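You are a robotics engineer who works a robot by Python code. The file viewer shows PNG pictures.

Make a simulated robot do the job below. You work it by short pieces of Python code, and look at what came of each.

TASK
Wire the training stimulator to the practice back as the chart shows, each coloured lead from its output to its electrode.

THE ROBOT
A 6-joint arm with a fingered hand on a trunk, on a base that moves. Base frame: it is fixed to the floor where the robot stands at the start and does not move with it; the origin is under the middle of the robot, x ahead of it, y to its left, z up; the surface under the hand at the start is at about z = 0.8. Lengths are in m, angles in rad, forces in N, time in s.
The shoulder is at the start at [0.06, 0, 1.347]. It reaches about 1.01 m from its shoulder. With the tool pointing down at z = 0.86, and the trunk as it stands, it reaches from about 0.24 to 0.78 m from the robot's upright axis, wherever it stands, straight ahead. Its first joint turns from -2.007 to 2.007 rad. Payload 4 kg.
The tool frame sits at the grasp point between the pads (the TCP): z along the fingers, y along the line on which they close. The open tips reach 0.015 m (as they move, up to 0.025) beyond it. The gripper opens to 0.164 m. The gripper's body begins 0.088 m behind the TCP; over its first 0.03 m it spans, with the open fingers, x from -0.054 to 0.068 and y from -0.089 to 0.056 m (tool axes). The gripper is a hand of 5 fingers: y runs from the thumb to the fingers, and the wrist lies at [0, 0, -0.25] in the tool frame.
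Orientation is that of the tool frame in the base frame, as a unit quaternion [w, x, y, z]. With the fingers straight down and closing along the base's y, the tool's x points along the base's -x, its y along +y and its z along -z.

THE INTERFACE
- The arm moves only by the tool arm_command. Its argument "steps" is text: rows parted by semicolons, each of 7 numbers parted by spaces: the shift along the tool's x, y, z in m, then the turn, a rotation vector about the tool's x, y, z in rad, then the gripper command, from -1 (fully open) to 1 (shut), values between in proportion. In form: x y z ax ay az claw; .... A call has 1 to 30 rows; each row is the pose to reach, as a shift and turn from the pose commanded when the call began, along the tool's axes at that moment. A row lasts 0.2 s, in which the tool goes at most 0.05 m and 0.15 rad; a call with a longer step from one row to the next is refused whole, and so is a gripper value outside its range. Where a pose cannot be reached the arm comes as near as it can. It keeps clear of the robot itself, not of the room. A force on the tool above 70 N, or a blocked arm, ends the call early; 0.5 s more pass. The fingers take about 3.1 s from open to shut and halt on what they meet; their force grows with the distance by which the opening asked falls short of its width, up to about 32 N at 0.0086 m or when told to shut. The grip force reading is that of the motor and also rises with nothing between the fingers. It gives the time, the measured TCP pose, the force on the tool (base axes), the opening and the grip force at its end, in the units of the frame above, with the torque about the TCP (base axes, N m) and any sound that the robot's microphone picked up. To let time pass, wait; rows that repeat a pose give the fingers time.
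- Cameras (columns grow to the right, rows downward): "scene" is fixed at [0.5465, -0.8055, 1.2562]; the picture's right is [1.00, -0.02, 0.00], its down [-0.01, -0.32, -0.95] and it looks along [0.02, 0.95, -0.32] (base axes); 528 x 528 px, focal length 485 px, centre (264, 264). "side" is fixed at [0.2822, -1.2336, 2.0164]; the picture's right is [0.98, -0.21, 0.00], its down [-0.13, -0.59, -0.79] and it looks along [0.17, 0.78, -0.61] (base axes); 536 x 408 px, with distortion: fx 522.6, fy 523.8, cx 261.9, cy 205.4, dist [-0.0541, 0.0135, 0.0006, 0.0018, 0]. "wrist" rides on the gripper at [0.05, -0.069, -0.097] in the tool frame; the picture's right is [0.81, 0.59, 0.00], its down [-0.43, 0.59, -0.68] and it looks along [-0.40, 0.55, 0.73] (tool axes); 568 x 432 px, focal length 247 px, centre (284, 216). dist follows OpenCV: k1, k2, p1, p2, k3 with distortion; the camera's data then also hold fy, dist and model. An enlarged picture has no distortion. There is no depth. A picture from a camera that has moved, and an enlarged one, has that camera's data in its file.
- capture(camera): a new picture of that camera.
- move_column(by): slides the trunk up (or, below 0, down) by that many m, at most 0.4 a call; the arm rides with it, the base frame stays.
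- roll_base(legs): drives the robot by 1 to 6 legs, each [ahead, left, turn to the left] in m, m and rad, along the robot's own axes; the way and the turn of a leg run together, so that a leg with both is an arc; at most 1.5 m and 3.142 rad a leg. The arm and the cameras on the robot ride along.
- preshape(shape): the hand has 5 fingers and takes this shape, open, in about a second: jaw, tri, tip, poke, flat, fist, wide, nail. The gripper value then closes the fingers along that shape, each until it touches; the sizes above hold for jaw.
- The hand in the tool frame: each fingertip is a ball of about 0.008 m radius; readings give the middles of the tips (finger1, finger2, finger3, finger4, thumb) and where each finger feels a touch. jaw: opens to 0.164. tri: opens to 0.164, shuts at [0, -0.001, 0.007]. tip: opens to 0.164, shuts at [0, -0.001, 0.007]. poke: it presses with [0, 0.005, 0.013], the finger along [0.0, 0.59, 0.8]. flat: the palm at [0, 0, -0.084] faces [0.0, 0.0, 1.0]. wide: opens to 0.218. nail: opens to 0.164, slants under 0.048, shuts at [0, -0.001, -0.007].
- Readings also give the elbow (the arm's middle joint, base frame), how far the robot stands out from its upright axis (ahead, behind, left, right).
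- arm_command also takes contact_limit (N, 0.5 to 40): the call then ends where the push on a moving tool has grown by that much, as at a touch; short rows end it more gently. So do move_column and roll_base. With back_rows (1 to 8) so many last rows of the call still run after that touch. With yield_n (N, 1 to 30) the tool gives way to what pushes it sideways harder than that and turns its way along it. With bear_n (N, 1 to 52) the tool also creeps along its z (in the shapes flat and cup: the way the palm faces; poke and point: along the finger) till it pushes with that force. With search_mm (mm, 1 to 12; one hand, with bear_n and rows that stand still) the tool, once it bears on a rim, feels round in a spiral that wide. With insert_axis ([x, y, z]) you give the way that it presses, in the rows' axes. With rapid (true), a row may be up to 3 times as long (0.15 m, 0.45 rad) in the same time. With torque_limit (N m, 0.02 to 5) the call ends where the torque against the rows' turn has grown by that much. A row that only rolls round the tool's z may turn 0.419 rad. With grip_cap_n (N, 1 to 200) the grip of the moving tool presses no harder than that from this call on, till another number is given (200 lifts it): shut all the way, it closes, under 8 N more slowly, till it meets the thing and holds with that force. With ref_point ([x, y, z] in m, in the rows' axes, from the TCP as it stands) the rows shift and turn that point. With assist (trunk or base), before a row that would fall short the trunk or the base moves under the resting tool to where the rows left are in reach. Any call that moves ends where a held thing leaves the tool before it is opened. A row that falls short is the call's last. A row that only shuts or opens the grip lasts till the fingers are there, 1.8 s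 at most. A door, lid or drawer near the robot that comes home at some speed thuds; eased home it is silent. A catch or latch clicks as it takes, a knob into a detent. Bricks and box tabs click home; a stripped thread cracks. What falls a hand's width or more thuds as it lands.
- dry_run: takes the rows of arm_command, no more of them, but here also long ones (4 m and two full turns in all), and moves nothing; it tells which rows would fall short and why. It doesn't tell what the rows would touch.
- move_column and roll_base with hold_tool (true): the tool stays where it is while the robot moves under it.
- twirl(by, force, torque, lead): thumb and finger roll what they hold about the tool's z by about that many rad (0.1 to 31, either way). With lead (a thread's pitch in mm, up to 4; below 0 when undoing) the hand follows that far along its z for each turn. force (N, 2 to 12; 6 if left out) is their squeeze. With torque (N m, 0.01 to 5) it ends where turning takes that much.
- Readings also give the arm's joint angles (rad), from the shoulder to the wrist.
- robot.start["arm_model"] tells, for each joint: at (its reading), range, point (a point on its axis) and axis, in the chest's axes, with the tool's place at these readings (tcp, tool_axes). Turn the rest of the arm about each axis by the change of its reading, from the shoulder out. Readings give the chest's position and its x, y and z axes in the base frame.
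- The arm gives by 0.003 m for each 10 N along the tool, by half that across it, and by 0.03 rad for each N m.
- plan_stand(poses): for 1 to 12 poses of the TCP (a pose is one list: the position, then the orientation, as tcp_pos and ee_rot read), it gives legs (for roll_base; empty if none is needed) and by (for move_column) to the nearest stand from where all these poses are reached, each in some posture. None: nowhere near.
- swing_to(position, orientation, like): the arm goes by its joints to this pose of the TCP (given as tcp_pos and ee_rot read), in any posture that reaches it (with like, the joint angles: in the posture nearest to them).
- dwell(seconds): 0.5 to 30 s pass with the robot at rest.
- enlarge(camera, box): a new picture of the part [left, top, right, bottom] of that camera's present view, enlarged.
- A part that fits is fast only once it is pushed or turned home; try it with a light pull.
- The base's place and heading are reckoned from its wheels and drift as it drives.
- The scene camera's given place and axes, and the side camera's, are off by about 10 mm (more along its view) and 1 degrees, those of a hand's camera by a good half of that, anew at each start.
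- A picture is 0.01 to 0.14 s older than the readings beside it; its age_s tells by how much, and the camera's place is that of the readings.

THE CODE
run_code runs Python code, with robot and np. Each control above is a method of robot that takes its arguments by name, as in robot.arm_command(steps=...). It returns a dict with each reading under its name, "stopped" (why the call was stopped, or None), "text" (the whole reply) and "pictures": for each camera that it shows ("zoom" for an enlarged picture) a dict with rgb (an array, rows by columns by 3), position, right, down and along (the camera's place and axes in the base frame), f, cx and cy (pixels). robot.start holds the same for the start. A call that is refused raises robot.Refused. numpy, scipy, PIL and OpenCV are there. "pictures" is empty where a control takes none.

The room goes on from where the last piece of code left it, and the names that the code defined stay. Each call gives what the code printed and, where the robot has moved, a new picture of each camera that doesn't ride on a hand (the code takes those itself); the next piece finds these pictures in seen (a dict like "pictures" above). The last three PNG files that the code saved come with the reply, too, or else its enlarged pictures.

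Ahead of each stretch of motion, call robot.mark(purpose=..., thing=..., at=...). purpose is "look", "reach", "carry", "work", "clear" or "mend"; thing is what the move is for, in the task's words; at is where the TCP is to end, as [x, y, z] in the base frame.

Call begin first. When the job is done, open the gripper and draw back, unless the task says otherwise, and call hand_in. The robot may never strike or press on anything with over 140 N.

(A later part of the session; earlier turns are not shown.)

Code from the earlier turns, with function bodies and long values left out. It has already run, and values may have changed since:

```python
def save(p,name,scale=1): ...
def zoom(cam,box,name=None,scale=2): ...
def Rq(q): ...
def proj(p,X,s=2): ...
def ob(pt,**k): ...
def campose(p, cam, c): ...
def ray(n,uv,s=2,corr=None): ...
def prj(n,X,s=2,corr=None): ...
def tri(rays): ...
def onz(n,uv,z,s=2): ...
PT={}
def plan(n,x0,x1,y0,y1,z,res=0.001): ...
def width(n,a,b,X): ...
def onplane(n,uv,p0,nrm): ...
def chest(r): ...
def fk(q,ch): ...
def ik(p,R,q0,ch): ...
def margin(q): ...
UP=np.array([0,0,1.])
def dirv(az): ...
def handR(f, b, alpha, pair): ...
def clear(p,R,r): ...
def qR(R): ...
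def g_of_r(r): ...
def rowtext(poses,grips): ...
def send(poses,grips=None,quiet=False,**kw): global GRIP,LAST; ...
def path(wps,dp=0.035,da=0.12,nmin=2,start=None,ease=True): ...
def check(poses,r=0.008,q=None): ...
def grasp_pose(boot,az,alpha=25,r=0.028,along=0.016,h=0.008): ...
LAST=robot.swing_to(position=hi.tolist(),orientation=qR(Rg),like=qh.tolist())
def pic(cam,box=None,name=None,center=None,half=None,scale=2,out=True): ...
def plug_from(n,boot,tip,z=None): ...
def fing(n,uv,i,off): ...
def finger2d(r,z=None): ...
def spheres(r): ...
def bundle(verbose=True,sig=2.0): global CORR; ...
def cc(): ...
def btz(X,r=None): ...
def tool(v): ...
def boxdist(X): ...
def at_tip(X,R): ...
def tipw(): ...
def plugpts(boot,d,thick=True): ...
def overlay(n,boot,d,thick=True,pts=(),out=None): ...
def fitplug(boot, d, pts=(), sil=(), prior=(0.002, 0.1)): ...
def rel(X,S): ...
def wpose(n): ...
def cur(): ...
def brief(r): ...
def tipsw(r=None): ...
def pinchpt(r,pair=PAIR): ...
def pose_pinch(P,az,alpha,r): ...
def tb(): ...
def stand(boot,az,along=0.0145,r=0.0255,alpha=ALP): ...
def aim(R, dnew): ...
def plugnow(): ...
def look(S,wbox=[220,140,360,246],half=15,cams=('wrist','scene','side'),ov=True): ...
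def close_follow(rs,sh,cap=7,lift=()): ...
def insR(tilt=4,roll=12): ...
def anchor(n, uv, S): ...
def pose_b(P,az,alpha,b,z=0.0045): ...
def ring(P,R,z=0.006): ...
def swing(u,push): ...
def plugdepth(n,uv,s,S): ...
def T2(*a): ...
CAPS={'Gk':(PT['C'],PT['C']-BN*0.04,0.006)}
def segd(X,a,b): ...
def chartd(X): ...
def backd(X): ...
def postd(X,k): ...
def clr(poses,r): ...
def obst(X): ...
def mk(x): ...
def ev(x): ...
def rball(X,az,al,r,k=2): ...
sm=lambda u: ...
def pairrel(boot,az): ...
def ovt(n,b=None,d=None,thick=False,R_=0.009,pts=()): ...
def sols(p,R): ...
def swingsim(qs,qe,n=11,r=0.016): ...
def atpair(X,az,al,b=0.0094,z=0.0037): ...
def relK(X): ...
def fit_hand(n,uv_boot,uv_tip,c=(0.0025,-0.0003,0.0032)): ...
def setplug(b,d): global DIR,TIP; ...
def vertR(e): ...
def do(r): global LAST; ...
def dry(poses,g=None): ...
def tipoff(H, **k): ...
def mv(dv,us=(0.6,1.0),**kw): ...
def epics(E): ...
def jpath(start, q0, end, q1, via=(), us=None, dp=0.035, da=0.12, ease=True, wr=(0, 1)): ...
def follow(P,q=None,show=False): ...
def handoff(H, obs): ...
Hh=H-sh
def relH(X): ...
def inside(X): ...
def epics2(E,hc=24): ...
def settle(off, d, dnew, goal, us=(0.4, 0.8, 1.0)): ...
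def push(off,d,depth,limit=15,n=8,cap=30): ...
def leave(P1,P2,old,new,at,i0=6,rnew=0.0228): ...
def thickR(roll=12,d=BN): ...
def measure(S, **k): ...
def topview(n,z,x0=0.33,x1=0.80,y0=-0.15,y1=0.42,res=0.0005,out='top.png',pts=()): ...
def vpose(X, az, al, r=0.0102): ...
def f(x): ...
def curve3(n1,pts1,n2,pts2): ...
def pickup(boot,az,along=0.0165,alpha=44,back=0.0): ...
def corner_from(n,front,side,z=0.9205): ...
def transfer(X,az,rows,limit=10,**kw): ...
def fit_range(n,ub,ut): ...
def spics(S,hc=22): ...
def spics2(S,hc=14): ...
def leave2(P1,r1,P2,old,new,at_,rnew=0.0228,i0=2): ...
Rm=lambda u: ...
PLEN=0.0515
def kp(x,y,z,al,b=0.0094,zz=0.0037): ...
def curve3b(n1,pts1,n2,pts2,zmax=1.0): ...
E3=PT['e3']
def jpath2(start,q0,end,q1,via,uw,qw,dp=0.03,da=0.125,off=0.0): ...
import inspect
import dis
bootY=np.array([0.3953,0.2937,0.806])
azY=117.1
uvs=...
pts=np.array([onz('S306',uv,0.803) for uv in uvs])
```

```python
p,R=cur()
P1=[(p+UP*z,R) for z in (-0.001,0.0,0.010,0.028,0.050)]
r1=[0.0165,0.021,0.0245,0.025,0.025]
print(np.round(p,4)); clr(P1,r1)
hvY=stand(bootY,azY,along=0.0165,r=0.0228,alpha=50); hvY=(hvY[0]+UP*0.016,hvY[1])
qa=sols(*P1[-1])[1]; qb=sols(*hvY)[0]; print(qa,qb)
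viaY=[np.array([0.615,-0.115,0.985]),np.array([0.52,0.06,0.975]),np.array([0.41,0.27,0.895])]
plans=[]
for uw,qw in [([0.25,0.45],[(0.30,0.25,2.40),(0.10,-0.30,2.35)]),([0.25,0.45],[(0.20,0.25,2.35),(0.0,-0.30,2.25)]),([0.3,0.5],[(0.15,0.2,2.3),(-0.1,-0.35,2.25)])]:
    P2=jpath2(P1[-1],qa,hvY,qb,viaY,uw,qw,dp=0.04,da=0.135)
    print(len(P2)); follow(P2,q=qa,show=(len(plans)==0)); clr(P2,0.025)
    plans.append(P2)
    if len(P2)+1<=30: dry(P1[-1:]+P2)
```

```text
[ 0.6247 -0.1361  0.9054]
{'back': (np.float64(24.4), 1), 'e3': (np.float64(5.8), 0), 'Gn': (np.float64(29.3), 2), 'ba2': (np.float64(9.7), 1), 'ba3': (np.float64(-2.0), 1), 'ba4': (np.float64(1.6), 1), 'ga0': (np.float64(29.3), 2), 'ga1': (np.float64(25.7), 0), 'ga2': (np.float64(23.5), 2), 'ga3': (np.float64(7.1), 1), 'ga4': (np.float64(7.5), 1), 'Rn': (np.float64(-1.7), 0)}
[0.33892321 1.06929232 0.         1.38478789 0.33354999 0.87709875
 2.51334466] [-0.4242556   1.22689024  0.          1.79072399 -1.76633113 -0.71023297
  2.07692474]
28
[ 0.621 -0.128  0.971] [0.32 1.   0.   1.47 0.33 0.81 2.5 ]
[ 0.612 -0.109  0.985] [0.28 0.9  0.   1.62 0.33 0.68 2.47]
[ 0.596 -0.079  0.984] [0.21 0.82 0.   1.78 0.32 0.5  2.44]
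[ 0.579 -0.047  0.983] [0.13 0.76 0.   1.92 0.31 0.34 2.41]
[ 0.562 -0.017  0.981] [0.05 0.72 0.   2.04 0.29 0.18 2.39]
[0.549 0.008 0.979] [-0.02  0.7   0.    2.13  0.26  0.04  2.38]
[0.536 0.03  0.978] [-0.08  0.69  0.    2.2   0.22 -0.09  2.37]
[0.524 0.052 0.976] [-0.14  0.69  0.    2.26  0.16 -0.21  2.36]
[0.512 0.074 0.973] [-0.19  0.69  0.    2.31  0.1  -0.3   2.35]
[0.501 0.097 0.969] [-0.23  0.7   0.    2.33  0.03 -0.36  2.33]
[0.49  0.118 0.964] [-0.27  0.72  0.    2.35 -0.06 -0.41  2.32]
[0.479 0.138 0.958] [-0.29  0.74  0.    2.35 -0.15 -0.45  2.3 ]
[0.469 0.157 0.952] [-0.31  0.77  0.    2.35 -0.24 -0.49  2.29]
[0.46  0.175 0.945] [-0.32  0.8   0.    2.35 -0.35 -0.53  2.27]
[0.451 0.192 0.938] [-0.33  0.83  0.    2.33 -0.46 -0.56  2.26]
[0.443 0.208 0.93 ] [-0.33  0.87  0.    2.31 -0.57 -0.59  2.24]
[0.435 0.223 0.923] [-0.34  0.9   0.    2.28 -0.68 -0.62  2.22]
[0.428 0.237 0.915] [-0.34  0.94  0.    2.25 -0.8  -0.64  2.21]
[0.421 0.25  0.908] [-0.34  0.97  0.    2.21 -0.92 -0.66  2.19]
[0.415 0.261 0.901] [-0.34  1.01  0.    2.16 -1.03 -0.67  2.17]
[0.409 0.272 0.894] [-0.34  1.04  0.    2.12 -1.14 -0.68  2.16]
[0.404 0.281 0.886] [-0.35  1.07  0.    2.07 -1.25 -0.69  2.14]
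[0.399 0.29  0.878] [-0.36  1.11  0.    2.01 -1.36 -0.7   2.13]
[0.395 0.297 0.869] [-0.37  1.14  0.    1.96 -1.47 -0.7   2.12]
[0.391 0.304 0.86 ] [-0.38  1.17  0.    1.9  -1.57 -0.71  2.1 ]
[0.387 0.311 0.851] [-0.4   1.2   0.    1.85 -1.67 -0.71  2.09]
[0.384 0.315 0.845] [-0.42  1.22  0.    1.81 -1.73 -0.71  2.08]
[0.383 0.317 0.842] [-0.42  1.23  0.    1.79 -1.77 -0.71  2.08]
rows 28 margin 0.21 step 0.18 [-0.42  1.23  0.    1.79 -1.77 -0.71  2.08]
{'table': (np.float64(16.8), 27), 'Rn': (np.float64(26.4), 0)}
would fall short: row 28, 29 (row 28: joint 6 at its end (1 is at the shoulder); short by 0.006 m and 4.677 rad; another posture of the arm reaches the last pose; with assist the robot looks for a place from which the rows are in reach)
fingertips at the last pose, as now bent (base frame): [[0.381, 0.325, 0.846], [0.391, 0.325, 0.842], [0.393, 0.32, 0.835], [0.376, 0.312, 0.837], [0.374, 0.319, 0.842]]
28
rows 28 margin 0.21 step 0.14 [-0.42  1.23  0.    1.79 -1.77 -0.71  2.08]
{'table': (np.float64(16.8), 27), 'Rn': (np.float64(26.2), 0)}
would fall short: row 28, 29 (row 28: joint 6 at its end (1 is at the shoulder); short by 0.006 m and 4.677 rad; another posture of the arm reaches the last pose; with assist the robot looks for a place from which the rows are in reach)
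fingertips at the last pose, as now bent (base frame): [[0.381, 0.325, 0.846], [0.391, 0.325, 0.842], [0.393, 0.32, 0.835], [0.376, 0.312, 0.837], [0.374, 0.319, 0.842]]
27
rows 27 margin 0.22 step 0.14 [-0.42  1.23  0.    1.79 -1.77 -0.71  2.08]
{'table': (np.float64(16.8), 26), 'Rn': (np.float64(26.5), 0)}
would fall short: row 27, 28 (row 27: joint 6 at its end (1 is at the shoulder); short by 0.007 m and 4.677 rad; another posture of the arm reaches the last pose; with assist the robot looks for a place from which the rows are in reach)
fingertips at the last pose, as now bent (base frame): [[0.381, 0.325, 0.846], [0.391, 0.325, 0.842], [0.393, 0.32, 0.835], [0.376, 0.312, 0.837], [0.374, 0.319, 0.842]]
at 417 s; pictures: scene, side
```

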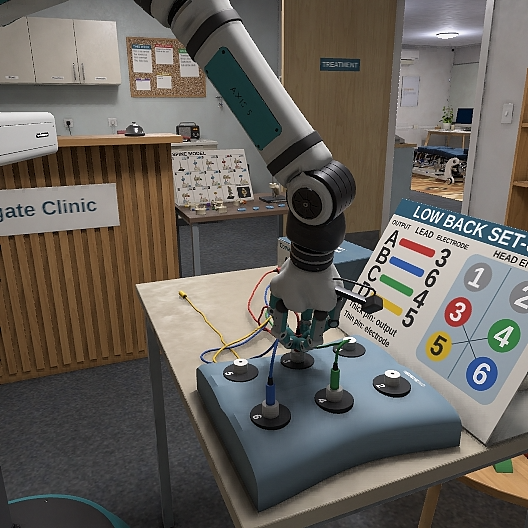

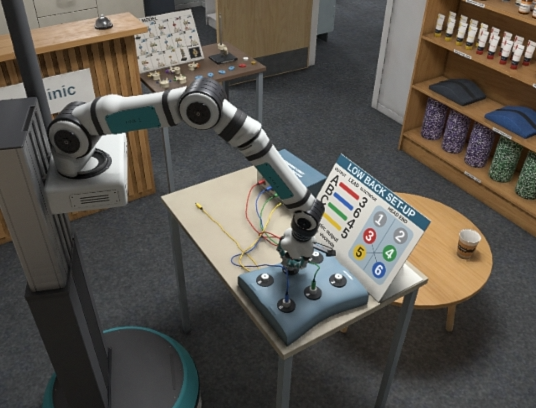

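```python
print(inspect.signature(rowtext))
if '_rowtext0' not in globals(): _rowtext0=rowtext
def rowtext(*a,**k):
    t=_rowtext0(*a,**k)
    rows=[np.array([float(x) for x in r.split()]) for r in t.split(';') if r.strip()]
    prev=np.zeros(3)
    for r in rows:
        v=r[3:6].copy(); n=np.linalg.norm(v)
        if n>1.5:
            w=v*(1-2*np.pi/n)
            if np.linalg.norm(w-prev)<np.linalg.norm(v-prev): r[3:6]=w
        prev=r[3:6].copy()
    return '; '.join(' '.join('%.5f'%x for x in r) for r in rows)
P2=plans[1]
t=rowtext(P1[-1:]+P2,[0.7]*(len(P2)+1)); rows=np.array([[float(x) for x in r.split()] for r in t.split(';')])
print(np.round(np.linalg.norm(np.diff(rows[:,3:6],axis=0),axis=1),3)); print(np.round(np.linalg.norm(rows[:,3:6],axis=1),2))
dry(P1[-1:]+P2)
```

```text
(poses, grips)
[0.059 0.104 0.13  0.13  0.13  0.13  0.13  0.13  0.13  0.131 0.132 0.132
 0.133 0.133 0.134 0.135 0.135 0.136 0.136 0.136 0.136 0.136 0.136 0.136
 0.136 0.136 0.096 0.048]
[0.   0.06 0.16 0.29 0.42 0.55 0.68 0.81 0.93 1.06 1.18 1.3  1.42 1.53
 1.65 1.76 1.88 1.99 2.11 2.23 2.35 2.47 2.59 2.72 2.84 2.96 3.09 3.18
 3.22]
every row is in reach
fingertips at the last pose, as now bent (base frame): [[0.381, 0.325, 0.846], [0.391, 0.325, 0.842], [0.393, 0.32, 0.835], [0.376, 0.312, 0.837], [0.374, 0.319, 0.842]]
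at 417 s; pictures: scene, side
```

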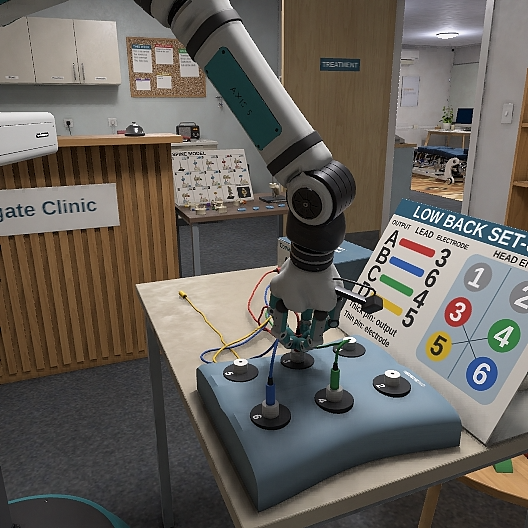

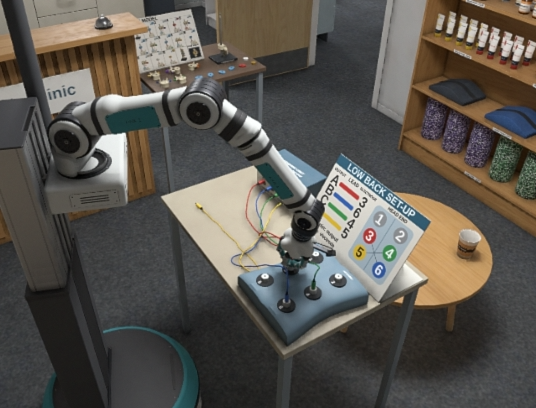

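```python
leave2(P1,r1,P2,"red lead's thin plug","yellow lead's thin plug",hvY[0])
tb()
n=pic('wrist',box=[190,140,380,284]); print(n)
print(prj(n,bootY),prj(n,bootY+dirv(azY)*PLEN))
pic('scene',box=[190,260,390,460])
```

```text
stopped: None {'time': 419.5, 'tcp_pos': [0.6212, -0.1356, 0.9581], 'ft_force': [-0.1, -0.4, 0.0], 'finger_gap': 0.0332, 'grip_force': 0.1, 'joint angles': [0.347, 1.056, 0.0, 1.4, 0.335, 0.874, 2.505]}
  tips [[0.0225, -0.0085, 0.0061], [0.0138, 0.0194, 0.0061], [-0.015, 0.0202, 0.006], [-0.0228, -0.0081, 0.0066], [0.0, -0.0254, 0.0067]] {}
stopped: None {'time': 426.3, 'tcp_pos': [0.3849, 0.317, 0.8436], 'ft_force': [-0.5, -0.5, -0.4], 'finger_gap': 0.0304, 'grip_force': 0.0, 'joint angles': [-0.412, 1.215, 0.0, 1.805, -1.77, -0.712, 2.072]}
  tips [[0.021, -0.0067, 0.0063], [0.0123, 0.0187, 0.0059], [-0.0126, 0.0178, 0.0061], [-0.0221, -0.0066, 0.0049], [0.0, -0.0229, 0.0057]] {}
tips btz [[-22.0, 0.1, 6.3], [-5.9, 21.6, 5.9], [17.5, 13.0, 6.1], [19.0, -13.1, 4.9], [-7.1, -21.8, 5.7]]
W308
[323.58690757 595.67236225] [540.81710964 179.06829119]
at 426 s; pictures: scene, side, W308.png, C309.png
```

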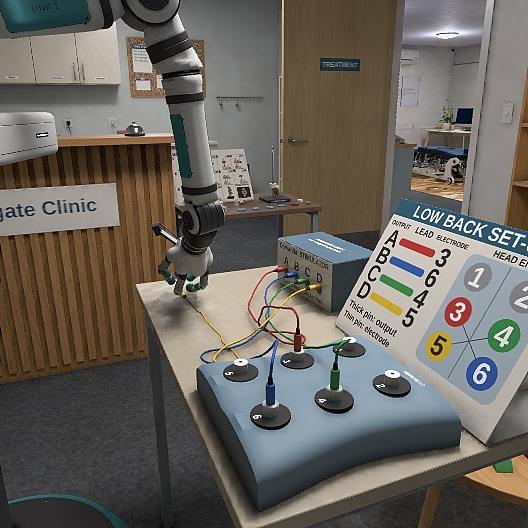

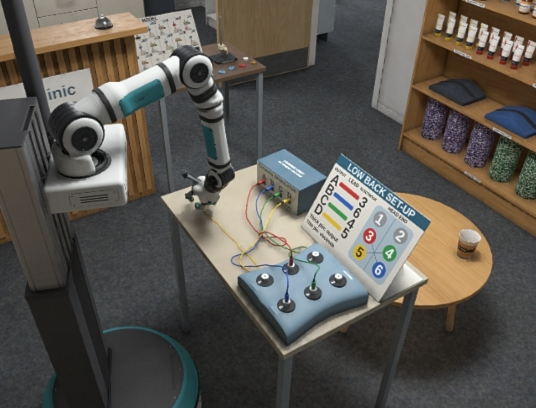

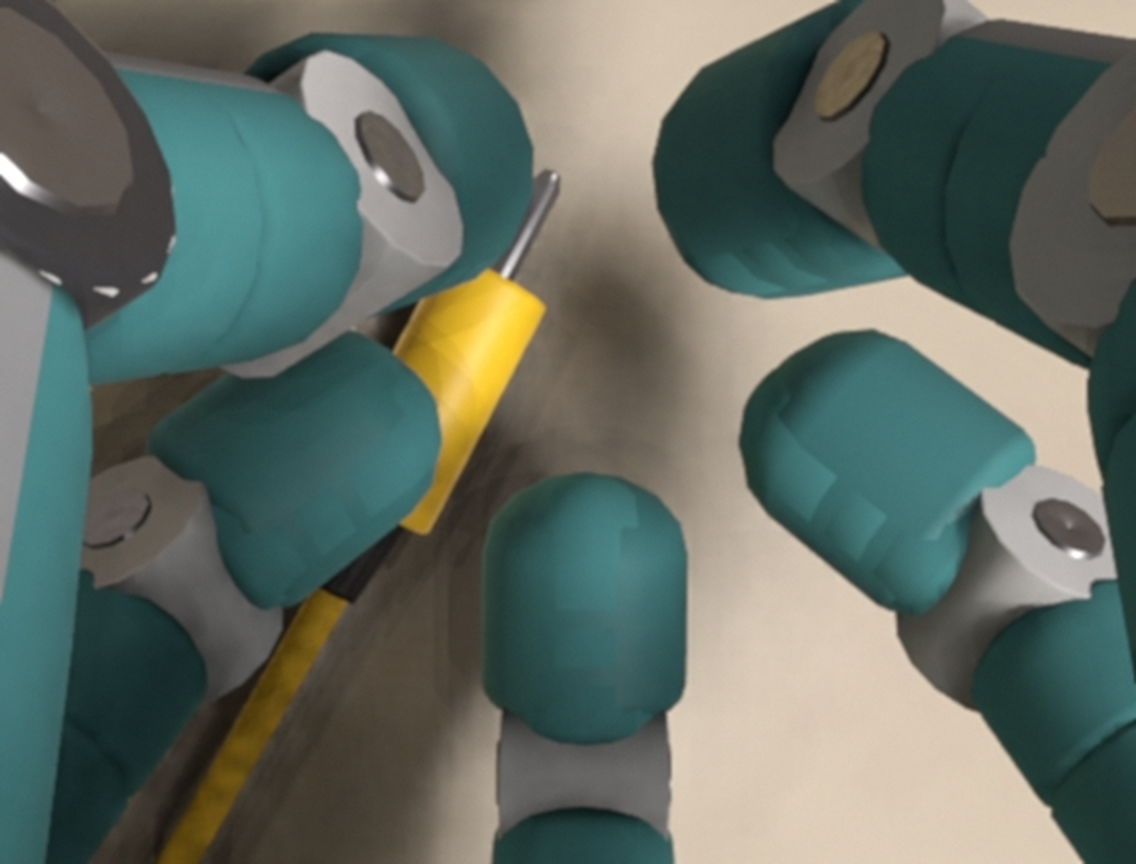

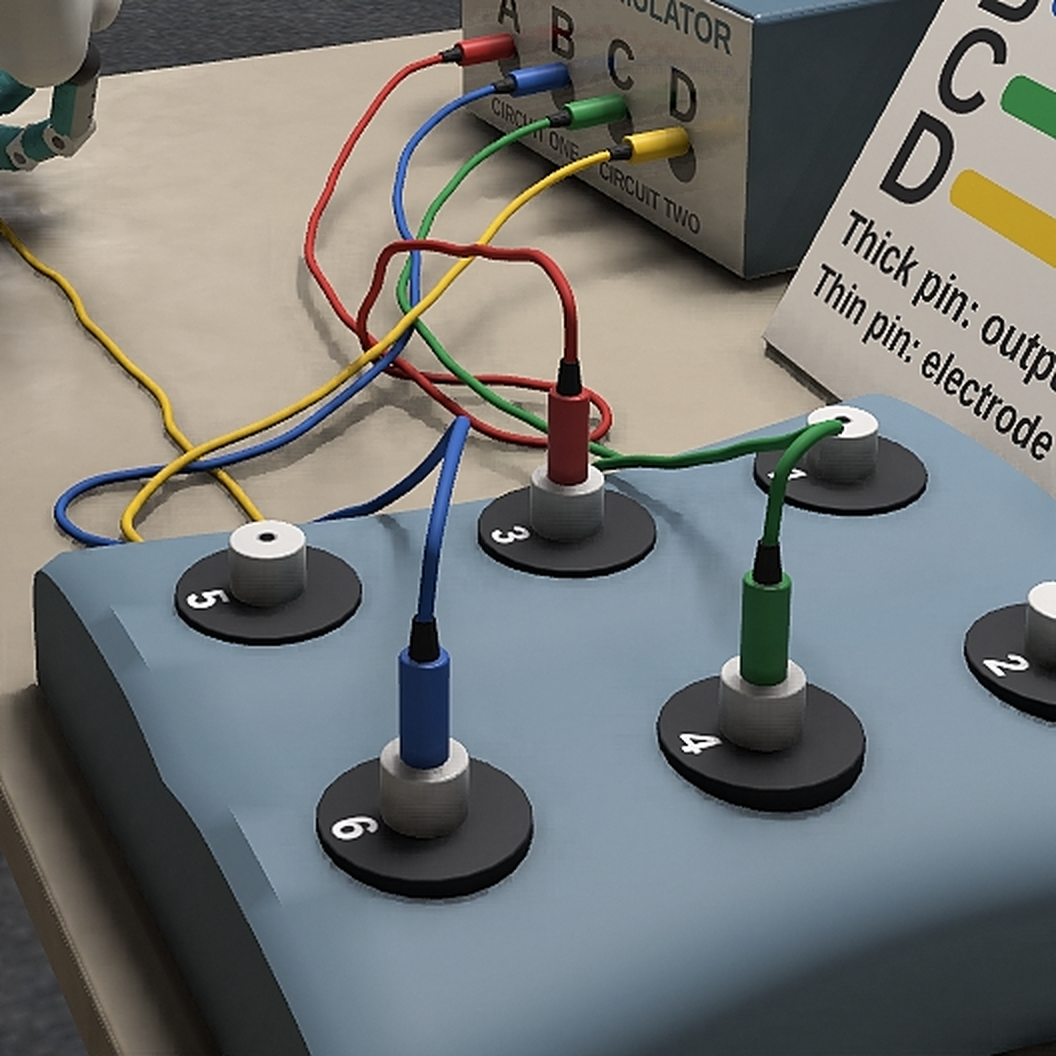

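```python
bY,aY,LY=plug_from('W308',(332,594),(552,171)); print(bY,aY,LY)
dis.dis(pickup)
```

```text
T_LOAD_FAST   117 (d, p2)
                LOAD_GLOBAL              4 (UP)
                LOAD_FAST                7 (d)
                BINARY_OP                5 (*)
                BINARY_OP                0 (+)
                LOAD_FAST                6 (Rg)
                BUILD_TUPLE              2
                LIST_APPEND              2
                JUMP_BACKWARD           18 (to L2)
        L3:     END_FOR
                POP_TOP
        L4:     SWAP                     2
                STORE_FAST               7 (d)
                LOAD_CONST               4 (7)
                LOAD_CONST               5 (('contact_limit',))
                CALL_KW                  2
                POP_TOP
                LOAD_GLOBAL              7 (tb + NULL)
                CALL                     0
                POP_TOP
                LOAD_GLOBAL              9 (pairrel + NULL)
                LOAD_FAST_LOAD_FAST      1 (boot, az)
                CALL                     2
                POP_TOP

   4            LOAD_GLOBAL             11 (tipsw + NULL)
                CALL                     0
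                LOAD_CONST               6 (2)
                LOAD_CONST               7 (4)
                BUILD_SLICE              2
                LOAD_CONST               6 (2)
                BUILD_TUPLE              2
                BINARY_SUBSCR
                LOAD_ATTR               13 (mean + NULL|self)
                CALL                     0
                LOAD_GLOBAL             14 (ZT)
                BINARY_OP               10 (-)
                STORE_FAST               8 (h)

   5            LOAD_FAST                8 (h)
                LOAD_CONST               8 (0.0102)
                COMPARE_OP             148 (bool(>))
                POP_JUMP_IF_FALSE       13 (to L5)
                LOAD_GLOBAL             17 (print + NULL)
                LOAD_CONST               9 ('too high')
                LOAD_FAST                8 (h)
                CALL                     2
                POP_TOP
                RETURN_CONST            10 (False)

   6    L5:     LOAD_GLOBAL             19 (cur + NULL)
                CALL                     0
                UNPACK_SEQUENCE          2
                STORE_FAST_STORE_FAST  154 (tp, Rt)
                LOAD_FAST               10 (Rt)
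                LOAD_GLOBAL             20 (B_)
                BINARY_OP                4 (@)
                STORE_FAST              11 (b)
                BUILD_LIST               0
                LOAD_CONST              11 ((0.0225, 0.019, 0.016, 0.0138, 0.0138, 0.0138))
                LIST_EXTEND              1
                STORE_FAST              12 (rs)
                BUILD_LIST               0
                LOAD_CONST              12 ((0.001, 0.003, 0.005, 0.0065, 0.0068, 0.0068))
                LIST_EXTEND              1
                STORE_FAST              13 (sh)

   7            LOAD_FAST               13 (sh)
                GET_ITER
                LOAD_FAST_AND_CLEAR     14 (s)
                SWAP                     2
        L6:     BUILD_LIST               0
                SWAP                     2
                GET_ITER
        L7:     FOR_ITER                11 (to L8)
                STORE_FAST_LOAD_FAST   233 (s, tp)
                LOAD_FAST_LOAD_FAST    190 (b, s)
                BINARY_OP                5 (*)
                BINARY_OP                0 (+)
                LOAD_FAST               10 (Rt)
                BUILD_TUPLE              2
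                LIST_APPEND              2
                JUMP_BACKWARD           13 (to L7)
        L8:     END_FOR
                POP_TOP
        L9:     STORE_FAST              15 (ps)
                STORE_FAST              14 (s)
                LOAD_FAST               12 (rs)
                GET_ITER
                LOAD_FAST_AND_CLEAR     16 (r)
                SWAP                     2
       L10:     BUILD_LIST               0
                SWAP                     2
                GET_ITER
       L11:     FOR_ITER                14 (to L12)
                STORE_FAST              16 (r)
                LOAD_GLOBAL             23 (g_of_r + NULL)
                LOAD_FAST               16 (r)
                CALL                     1
                LIST_APPEND              2
                JUMP_BACKWARD           16 (to L11)
       L12:     END_FOR
                POP_TOP
       L13:     STORE_FAST              17 (gs)
                STORE_FAST              16 (r)

   8            LOAD_GLOBAL             25 (zip + NULL)
                BUILD_LIST               0
                LOAD_CONST              13 ((0.003, 0.008, 0.013))
                LIST_EXTEND              1
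                BUILD_LIST               0
                LOAD_CONST              14 ((0, 0.5, 1))
                LIST_EXTEND              1
                CALL                     2
                GET_ITER
       L14:     FOR_ITER                91 (to L15)
                UNPACK_SEQUENCE          2
                STORE_FAST               8 (h)
                STORE_FAST              18 (u)
                LOAD_FAST               15 (ps)
                LOAD_ATTR               27 (append + NULL|self)
                LOAD_FAST               15 (ps)
                LOAD_GLOBAL             29 (len + NULL)
                LOAD_FAST               13 (sh)
                CALL                     1
                LOAD_CONST              15 (1)
                BINARY_OP               10 (-)
                BINARY_SUBSCR
                LOAD_CONST              16 (0)
                BINARY_SUBSCR
                LOAD_GLOBAL              4 (UP)
                LOAD_FAST                8 (h)
                BINARY_OP                5 (*)
                BINARY_OP                0 (+)
                LOAD_GLOBAL             31 (dirv + NULL)
                LOAD_FAST                1 (az)
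                CALL                     1
                LOAD_FAST                4 (back)
                BINARY_OP                5 (*)
                LOAD_FAST               18 (u)
                BINARY_OP                5 (*)
                BINARY_OP               10 (-)
                LOAD_FAST               10 (Rt)
                BUILD_TUPLE              2
                CALL                     1
                POP_TOP
                LOAD_FAST               17 (gs)
                LOAD_ATTR               27 (append + NULL|self)
                LOAD_FAST               17 (gs)
                LOAD_CONST              17 (-1)
                BINARY_SUBSCR
                CALL                     1
                POP_TOP
                JUMP_BACKWARD           93 (to L14)
       L15:     END_FOR
                POP_TOP

   9            LOAD_GLOBAL              3 (send + NULL)
                LOAD_FAST               15 (ps)
                LOAD_FAST               17 (gs)
                LOAD_CONST               4 (7)
                LOAD_CONST              18 (('grip_cap_n',))
                CALL_KW                  3
                POP_TOP
                LOAD_GLOBAL              7 (tb + NULL)
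                CALL                     0
                POP_TOP
                RETURN_CONST            19 (True)

  --   L16:     SWAP                     2
                POP_TOP

   3            SWAP                     2
                STORE_FAST               7 (d)
                RERAISE                  0

  --   L17:     SWAP                     2
                POP_TOP

   7            SWAP                     2
                STORE_FAST              14 (s)
                RERAISE                  0

  --   L18:     SWAP                     2
                POP_TOP

   7            SWAP                     2
                STORE_FAST              16 (r)
                RERAISE                  0
ExceptionTable:
  L1 to L4 -> L16 [4]
  L6 to L9 -> L17 [2]
  L10 to L13 -> L18 [2]
at 426 s; pictures: none, as the robot has not moved
```

```python
print(bY,aY,LY)
AY=-55.0
from scipy.interpolate import PchipInterpolator as PC
def carryY(X0,az0,al0,n=29):
    X1=Hh+dirv(AY)*(-0.015)+UP*0.022
    W=np.array([X0,[0.435,0.25,X0[2]+0.020],[0.485,0.14,0.866],[0.505,0.02,0.890],[0.505,-0.09,0.909],X1])
    s=np.r_[0,np.cumsum(np.linalg.norm(np.diff(W,axis=0),axis=1))]; s/=s[-1]
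    f=PC(s,W)
    w=np.ones(n); w[0]=0.4; w[1]=0.75; w[-1]=0.35; w[-2]=0.7
    us=np.cumsum(w)/w.sum()
    return [atpair(f(u),az0+(AY-az0)*u,al0+(54-al0)*u) for u in us]
X0=bY+dirv(aY)*0.0165+UP*0.015
st=atpair(X0,aY,50)
PC_=carryY(X0,aY,50)
follow(PC_,q=sols(*st)[0],show=True); clr(PC_,0.014)
print(np.round([np.linalg.norm(a[0]-b[0]) for a,b in zip(PC_[1:],PC_)],3))
dry([st]+PC_)
```

```text
[0.39572408 0.29453076 0.806     ] 117.14686906831746 0.05239155895820851
[0.391 0.308 0.832] [-0.4   1.25  0.    1.78 -1.73 -0.7   2.06]
[0.401 0.299 0.836] [-0.37  1.24  0.    1.81 -1.66 -0.7   2.03]
[0.413 0.285 0.84 ] [-0.33  1.22  0.    1.86 -1.56 -0.69  2.  ]
[0.424 0.271 0.845] [-0.3   1.2   0.    1.9  -1.46 -0.68  1.96]
[0.434 0.256 0.849] [-0.27  1.18  0.    1.94 -1.35 -0.68  1.92]
[0.444 0.241 0.854] [-0.23  1.16  0.    1.98 -1.24 -0.68  1.88]
[0.453 0.225 0.857] [-0.21  1.15  0.    2.02 -1.13 -0.69  1.85]
[0.462 0.209 0.861] [-0.18  1.13  0.    2.05 -1.03 -0.7   1.82]
[0.47  0.192 0.865] [-0.15  1.12  0.    2.08 -0.93 -0.71  1.8 ]
[0.478 0.175 0.868] [-0.13  1.11  0.    2.11 -0.83 -0.72  1.79]
[0.484 0.157 0.872] [-0.11  1.1   0.    2.14 -0.73 -0.74  1.78]
[0.489 0.14  0.876] [-0.1   1.08  0.    2.17 -0.63 -0.76  1.77]
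[0.494 0.122 0.879] [-0.08  1.07  0.    2.2  -0.54 -0.77  1.78]
[0.499 0.104 0.883] [-0.07  1.06  0.    2.22 -0.44 -0.78  1.79]
[0.503 0.086 0.886] [-0.06  1.05  0.    2.24 -0.36 -0.79  1.8 ]
[0.506 0.067 0.89 ] [-0.05  1.04  0.    2.25 -0.27 -0.8   1.82]
[0.509 0.048 0.894] [-0.05  1.02  0.    2.27 -0.18 -0.8   1.84]
[0.51  0.03  0.897] [-0.04  1.01  0.    2.28 -0.09 -0.8   1.86]
[0.51  0.011 0.9  ] [-0.03  1.    0.    2.29 -0.   -0.8   1.88]
[ 0.51  -0.008  0.904] [-0.03  0.99  0.    2.29  0.09 -0.79  1.9 ]
[ 0.51  -0.026  0.909] [-0.02  0.97  0.    2.3   0.17 -0.77  1.92]
[ 0.51  -0.045  0.912] [-0.01  0.96  0.    2.29  0.27 -0.75  1.93]
[ 0.51  -0.064  0.915] [ 0.    0.95  0.    2.29  0.36 -0.73  1.93]
[ 0.51  -0.083  0.917] [ 0.02  0.94  0.    2.27  0.46 -0.7   1.93]
[ 0.51  -0.101  0.918] [ 0.03  0.94  0.    2.25  0.56 -0.68  1.92]
[ 0.514 -0.119  0.917] [ 0.05  0.94  0.    2.21  0.68 -0.64  1.89]
[ 0.52  -0.137  0.916] [ 0.06  0.95  0.    2.16  0.82 -0.61  1.84]
[ 0.525 -0.15   0.915] [ 0.07  0.96  0.    2.12  0.92 -0.59  1.8 ]
[ 0.527 -0.156  0.914] [ 0.08  0.96  0.    2.1   0.97 -0.58  1.77]
rows 29 margin 0.27 step 0.13 [ 0.08  0.96  0.    2.1   0.97 -0.58  1.77]
{'table': (np.float64(11.9), 0), 'e5': (np.float64(10.8), 28), 'ba4': (np.float64(28.8), 28)}
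[0.014 0.019 0.019 0.018 0.018 0.019 0.019 0.019 0.019 0.019 0.019 0.019
 0.019 0.019 0.019 0.019 0.019 0.019 0.019 0.019 0.019 0.019 0.019 0.018
 0.019 0.019 0.014 0.007]
every row is in reach
fingertips at the last pose, as now bent (base frame): [[0.541, -0.174, 0.92], [0.515, -0.175, 0.911], [0.511, -0.154, 0.897], [0.532, -0.138, 0.896], [0.551, -0.151, 0.911]]
at 426 s; pictures: scene, side
```

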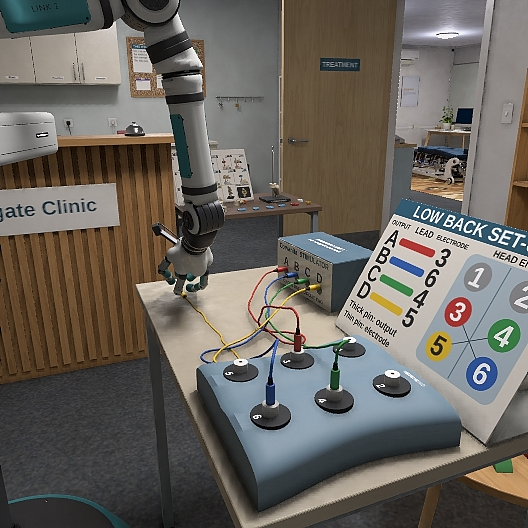

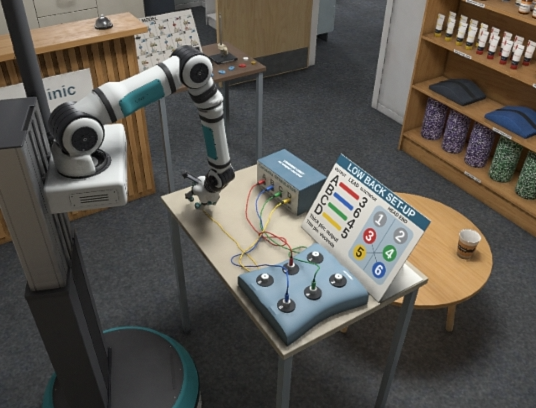

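```python
robot.mark(purpose='reach',thing="yellow lead's thin plug",at=np.round(stand(bY,aY,along=0.0165,r=0.0225,alpha=50)[0],3).tolist())
ok=pickup(bY,aY,alpha=50,back=0.003); print(ok)
n=pic('wrist',box=[190,140,380,284]); print(n)
pic('scene',center=bY+dirv(aY)*0.02+UP*0.015,half=24)
```

```text
stopped: stopped in row 7: the force on the tool changed by as much as was asked; the commanded pose now lies on the row's line, as far along as the tool got {'time': 428.5, 'tcp_pos': [0.3849, 0.3173, 0.8243], 'ft_force': [-1.0, 1.5, 4.6], 'finger_gap': 0.03, 'grip_force': 0.1, 'joint angles': [-0.412, 1.269, 0.0, 1.756, -1.775, -0.712, 2.065]}
  tips [[0.021, -0.0067, 0.0063], [0.0123, 0.0187, 0.0059], [-0.0122, 0.0188, 0.0055], [-0.0209, -0.0075, 0.006], [0.0, -0.0229, 0.0057]] {'touch': [None, None, [-0.018, 0.0178, 0.0112], [-0.0265, -0.0041, 0.0106], None]}
tips btz [[-22.0, 0.1, 6.3], [-5.9, 21.6, 5.9], [17.4, 14.1, 5.5], [17.6, -13.6, 6.0], [-7.1, -21.8, 5.7]]
touch btz [None, None, [22.6, 11.4, 11.2], [23.9, -12.1, 10.6], None]
ball 3 along 15.2 right 13.3 z 7.8
ball 4 along 15.2 right -14.4 z 7.5
stopped: None {'time': 430.7, 'tcp_pos': [0.3855, 0.3096, 0.831], 'ft_force': [0.1, -0.5, 0.5], 'finger_gap': 0.0245, 'grip_force': 6.7, 'joint angles': [-0.396, 1.248, 0.0, 1.775, -1.791, -0.714, 2.066]}
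  tips [[0.0095, -0.0042, 0.0017], [0.0068, 0.0084, 0.001], [-0.0056, 0.0137, 0.0038], [-0.0124, -0.008, 0.0038], [0.0001, -0.0142, 0.0031]] {'touch': [None, None, [-0.0073, 0.0101, 0.0059], [-0.0111, -0.0036, 0.0048], None]}
tips btz [[-10.3, -1.1, 1.7], [-3.9, 10.1, 1.0], [9.6, 11.3, 3.8], [9.3, -11.4, 3.8], [-4.5, -13.5, 3.1]]
touch btz [None, None, [10.1, 7.3, 5.9], [9.4, -6.9, 4.8], None]
True
W310
at 432 s; pictures: scene, side, W310.png, C311.png
```

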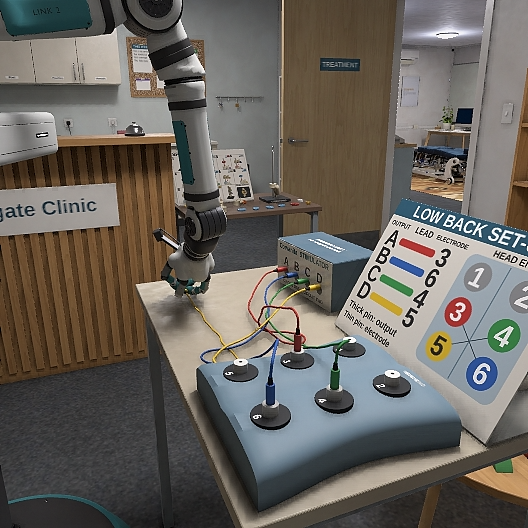

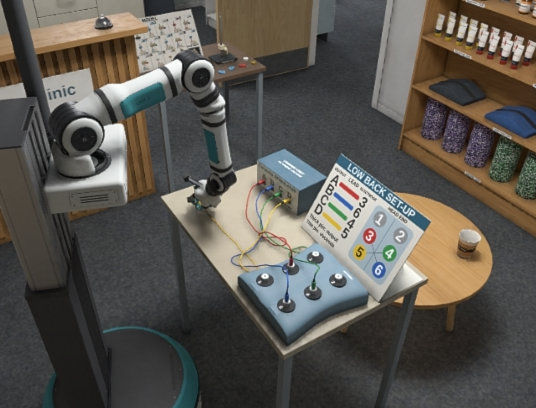

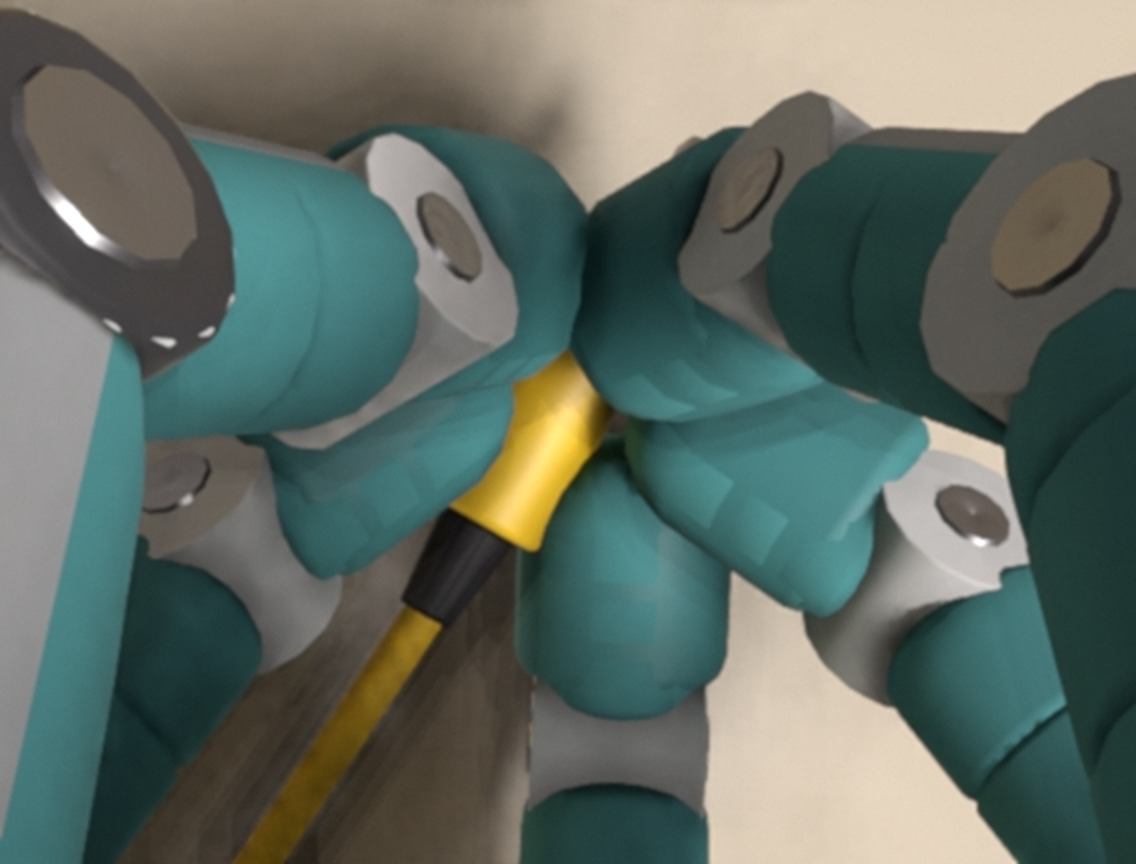

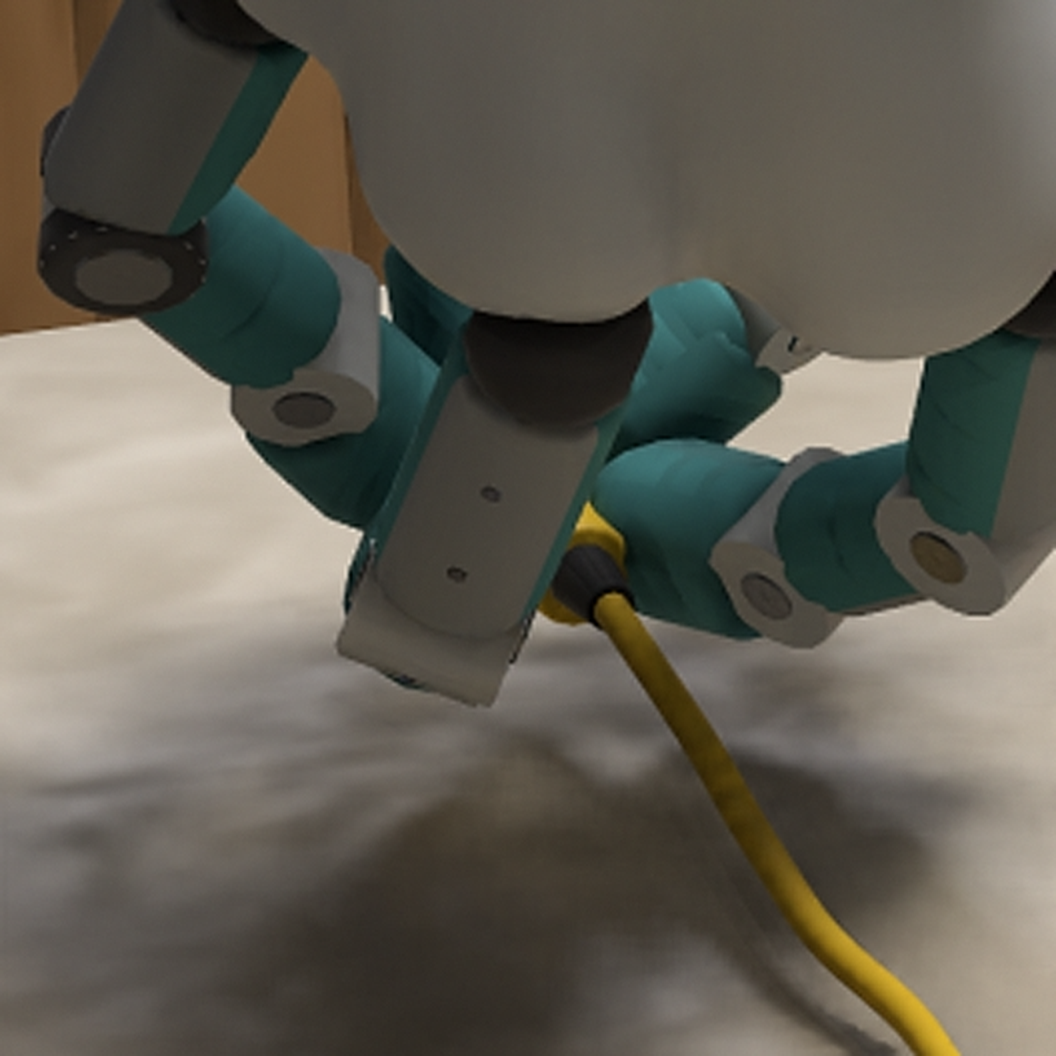

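```python
p,R=cur(); X0=p+R@tool((0.0094,0,0.0037)); print(X0, atpair(X0,aY,50)[0]-p)
PC_=carryY(X0,aY,50)
robot.mark(purpose='carry',thing="yellow lead's thin plug",at=np.round(PC_[-1][0],3).tolist())
send(PC_); tb()
n=pic('wrist',box=[190,100,380,244]); print(n, prj(n,Hh), prj(n,PT['e5']))
n=pic('scene',center=PT['e5']+UP*0.015,half=30)
n=pic('side',center=PT['e5']+UP*0.015,half=18)
```

```text
[0.38775124 0.30634802 0.82179199] [ 1.31077073e-06 -3.12430527e-05  1.54975592e-05]
stopped: None {'time': 440.3, 'tcp_pos': [0.5255, -0.157, 0.9118], 'ft_force': [0.3, 0.6, -0.1], 'finger_gap': 0.0244, 'grip_force': 7.2, 'joint angles': [0.105, 0.965, 0.0, 2.103, 0.927, -0.576, 1.801]}
  tips [[0.0095, -0.0042, 0.0017], [0.0068, 0.0084, 0.001], [-0.0056, 0.0137, 0.0038], [-0.0124, -0.008, 0.0038], [0.0001, -0.0142, 0.0031]] {'touch': [None, None, [-0.0074, 0.0094, 0.0041], [-0.0102, -0.0035, 0.0048], None]}
tips btz [[-10.3, -1.1, 1.7], [-3.9, 10.1, 1.0], [9.6, 11.3, 3.8], [9.3, -11.4, 3.8], [-4.5, -13.5, 3.1]]
touch btz [None, None, [9.9, 6.7, 4.1], [8.6, -6.5, 4.8], None]
W312 [514.9068371  541.44294357] [501.68503214 544.11435239]
at 442 s; pictures: scene, side, W312.png, C313.png, S314.png
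```

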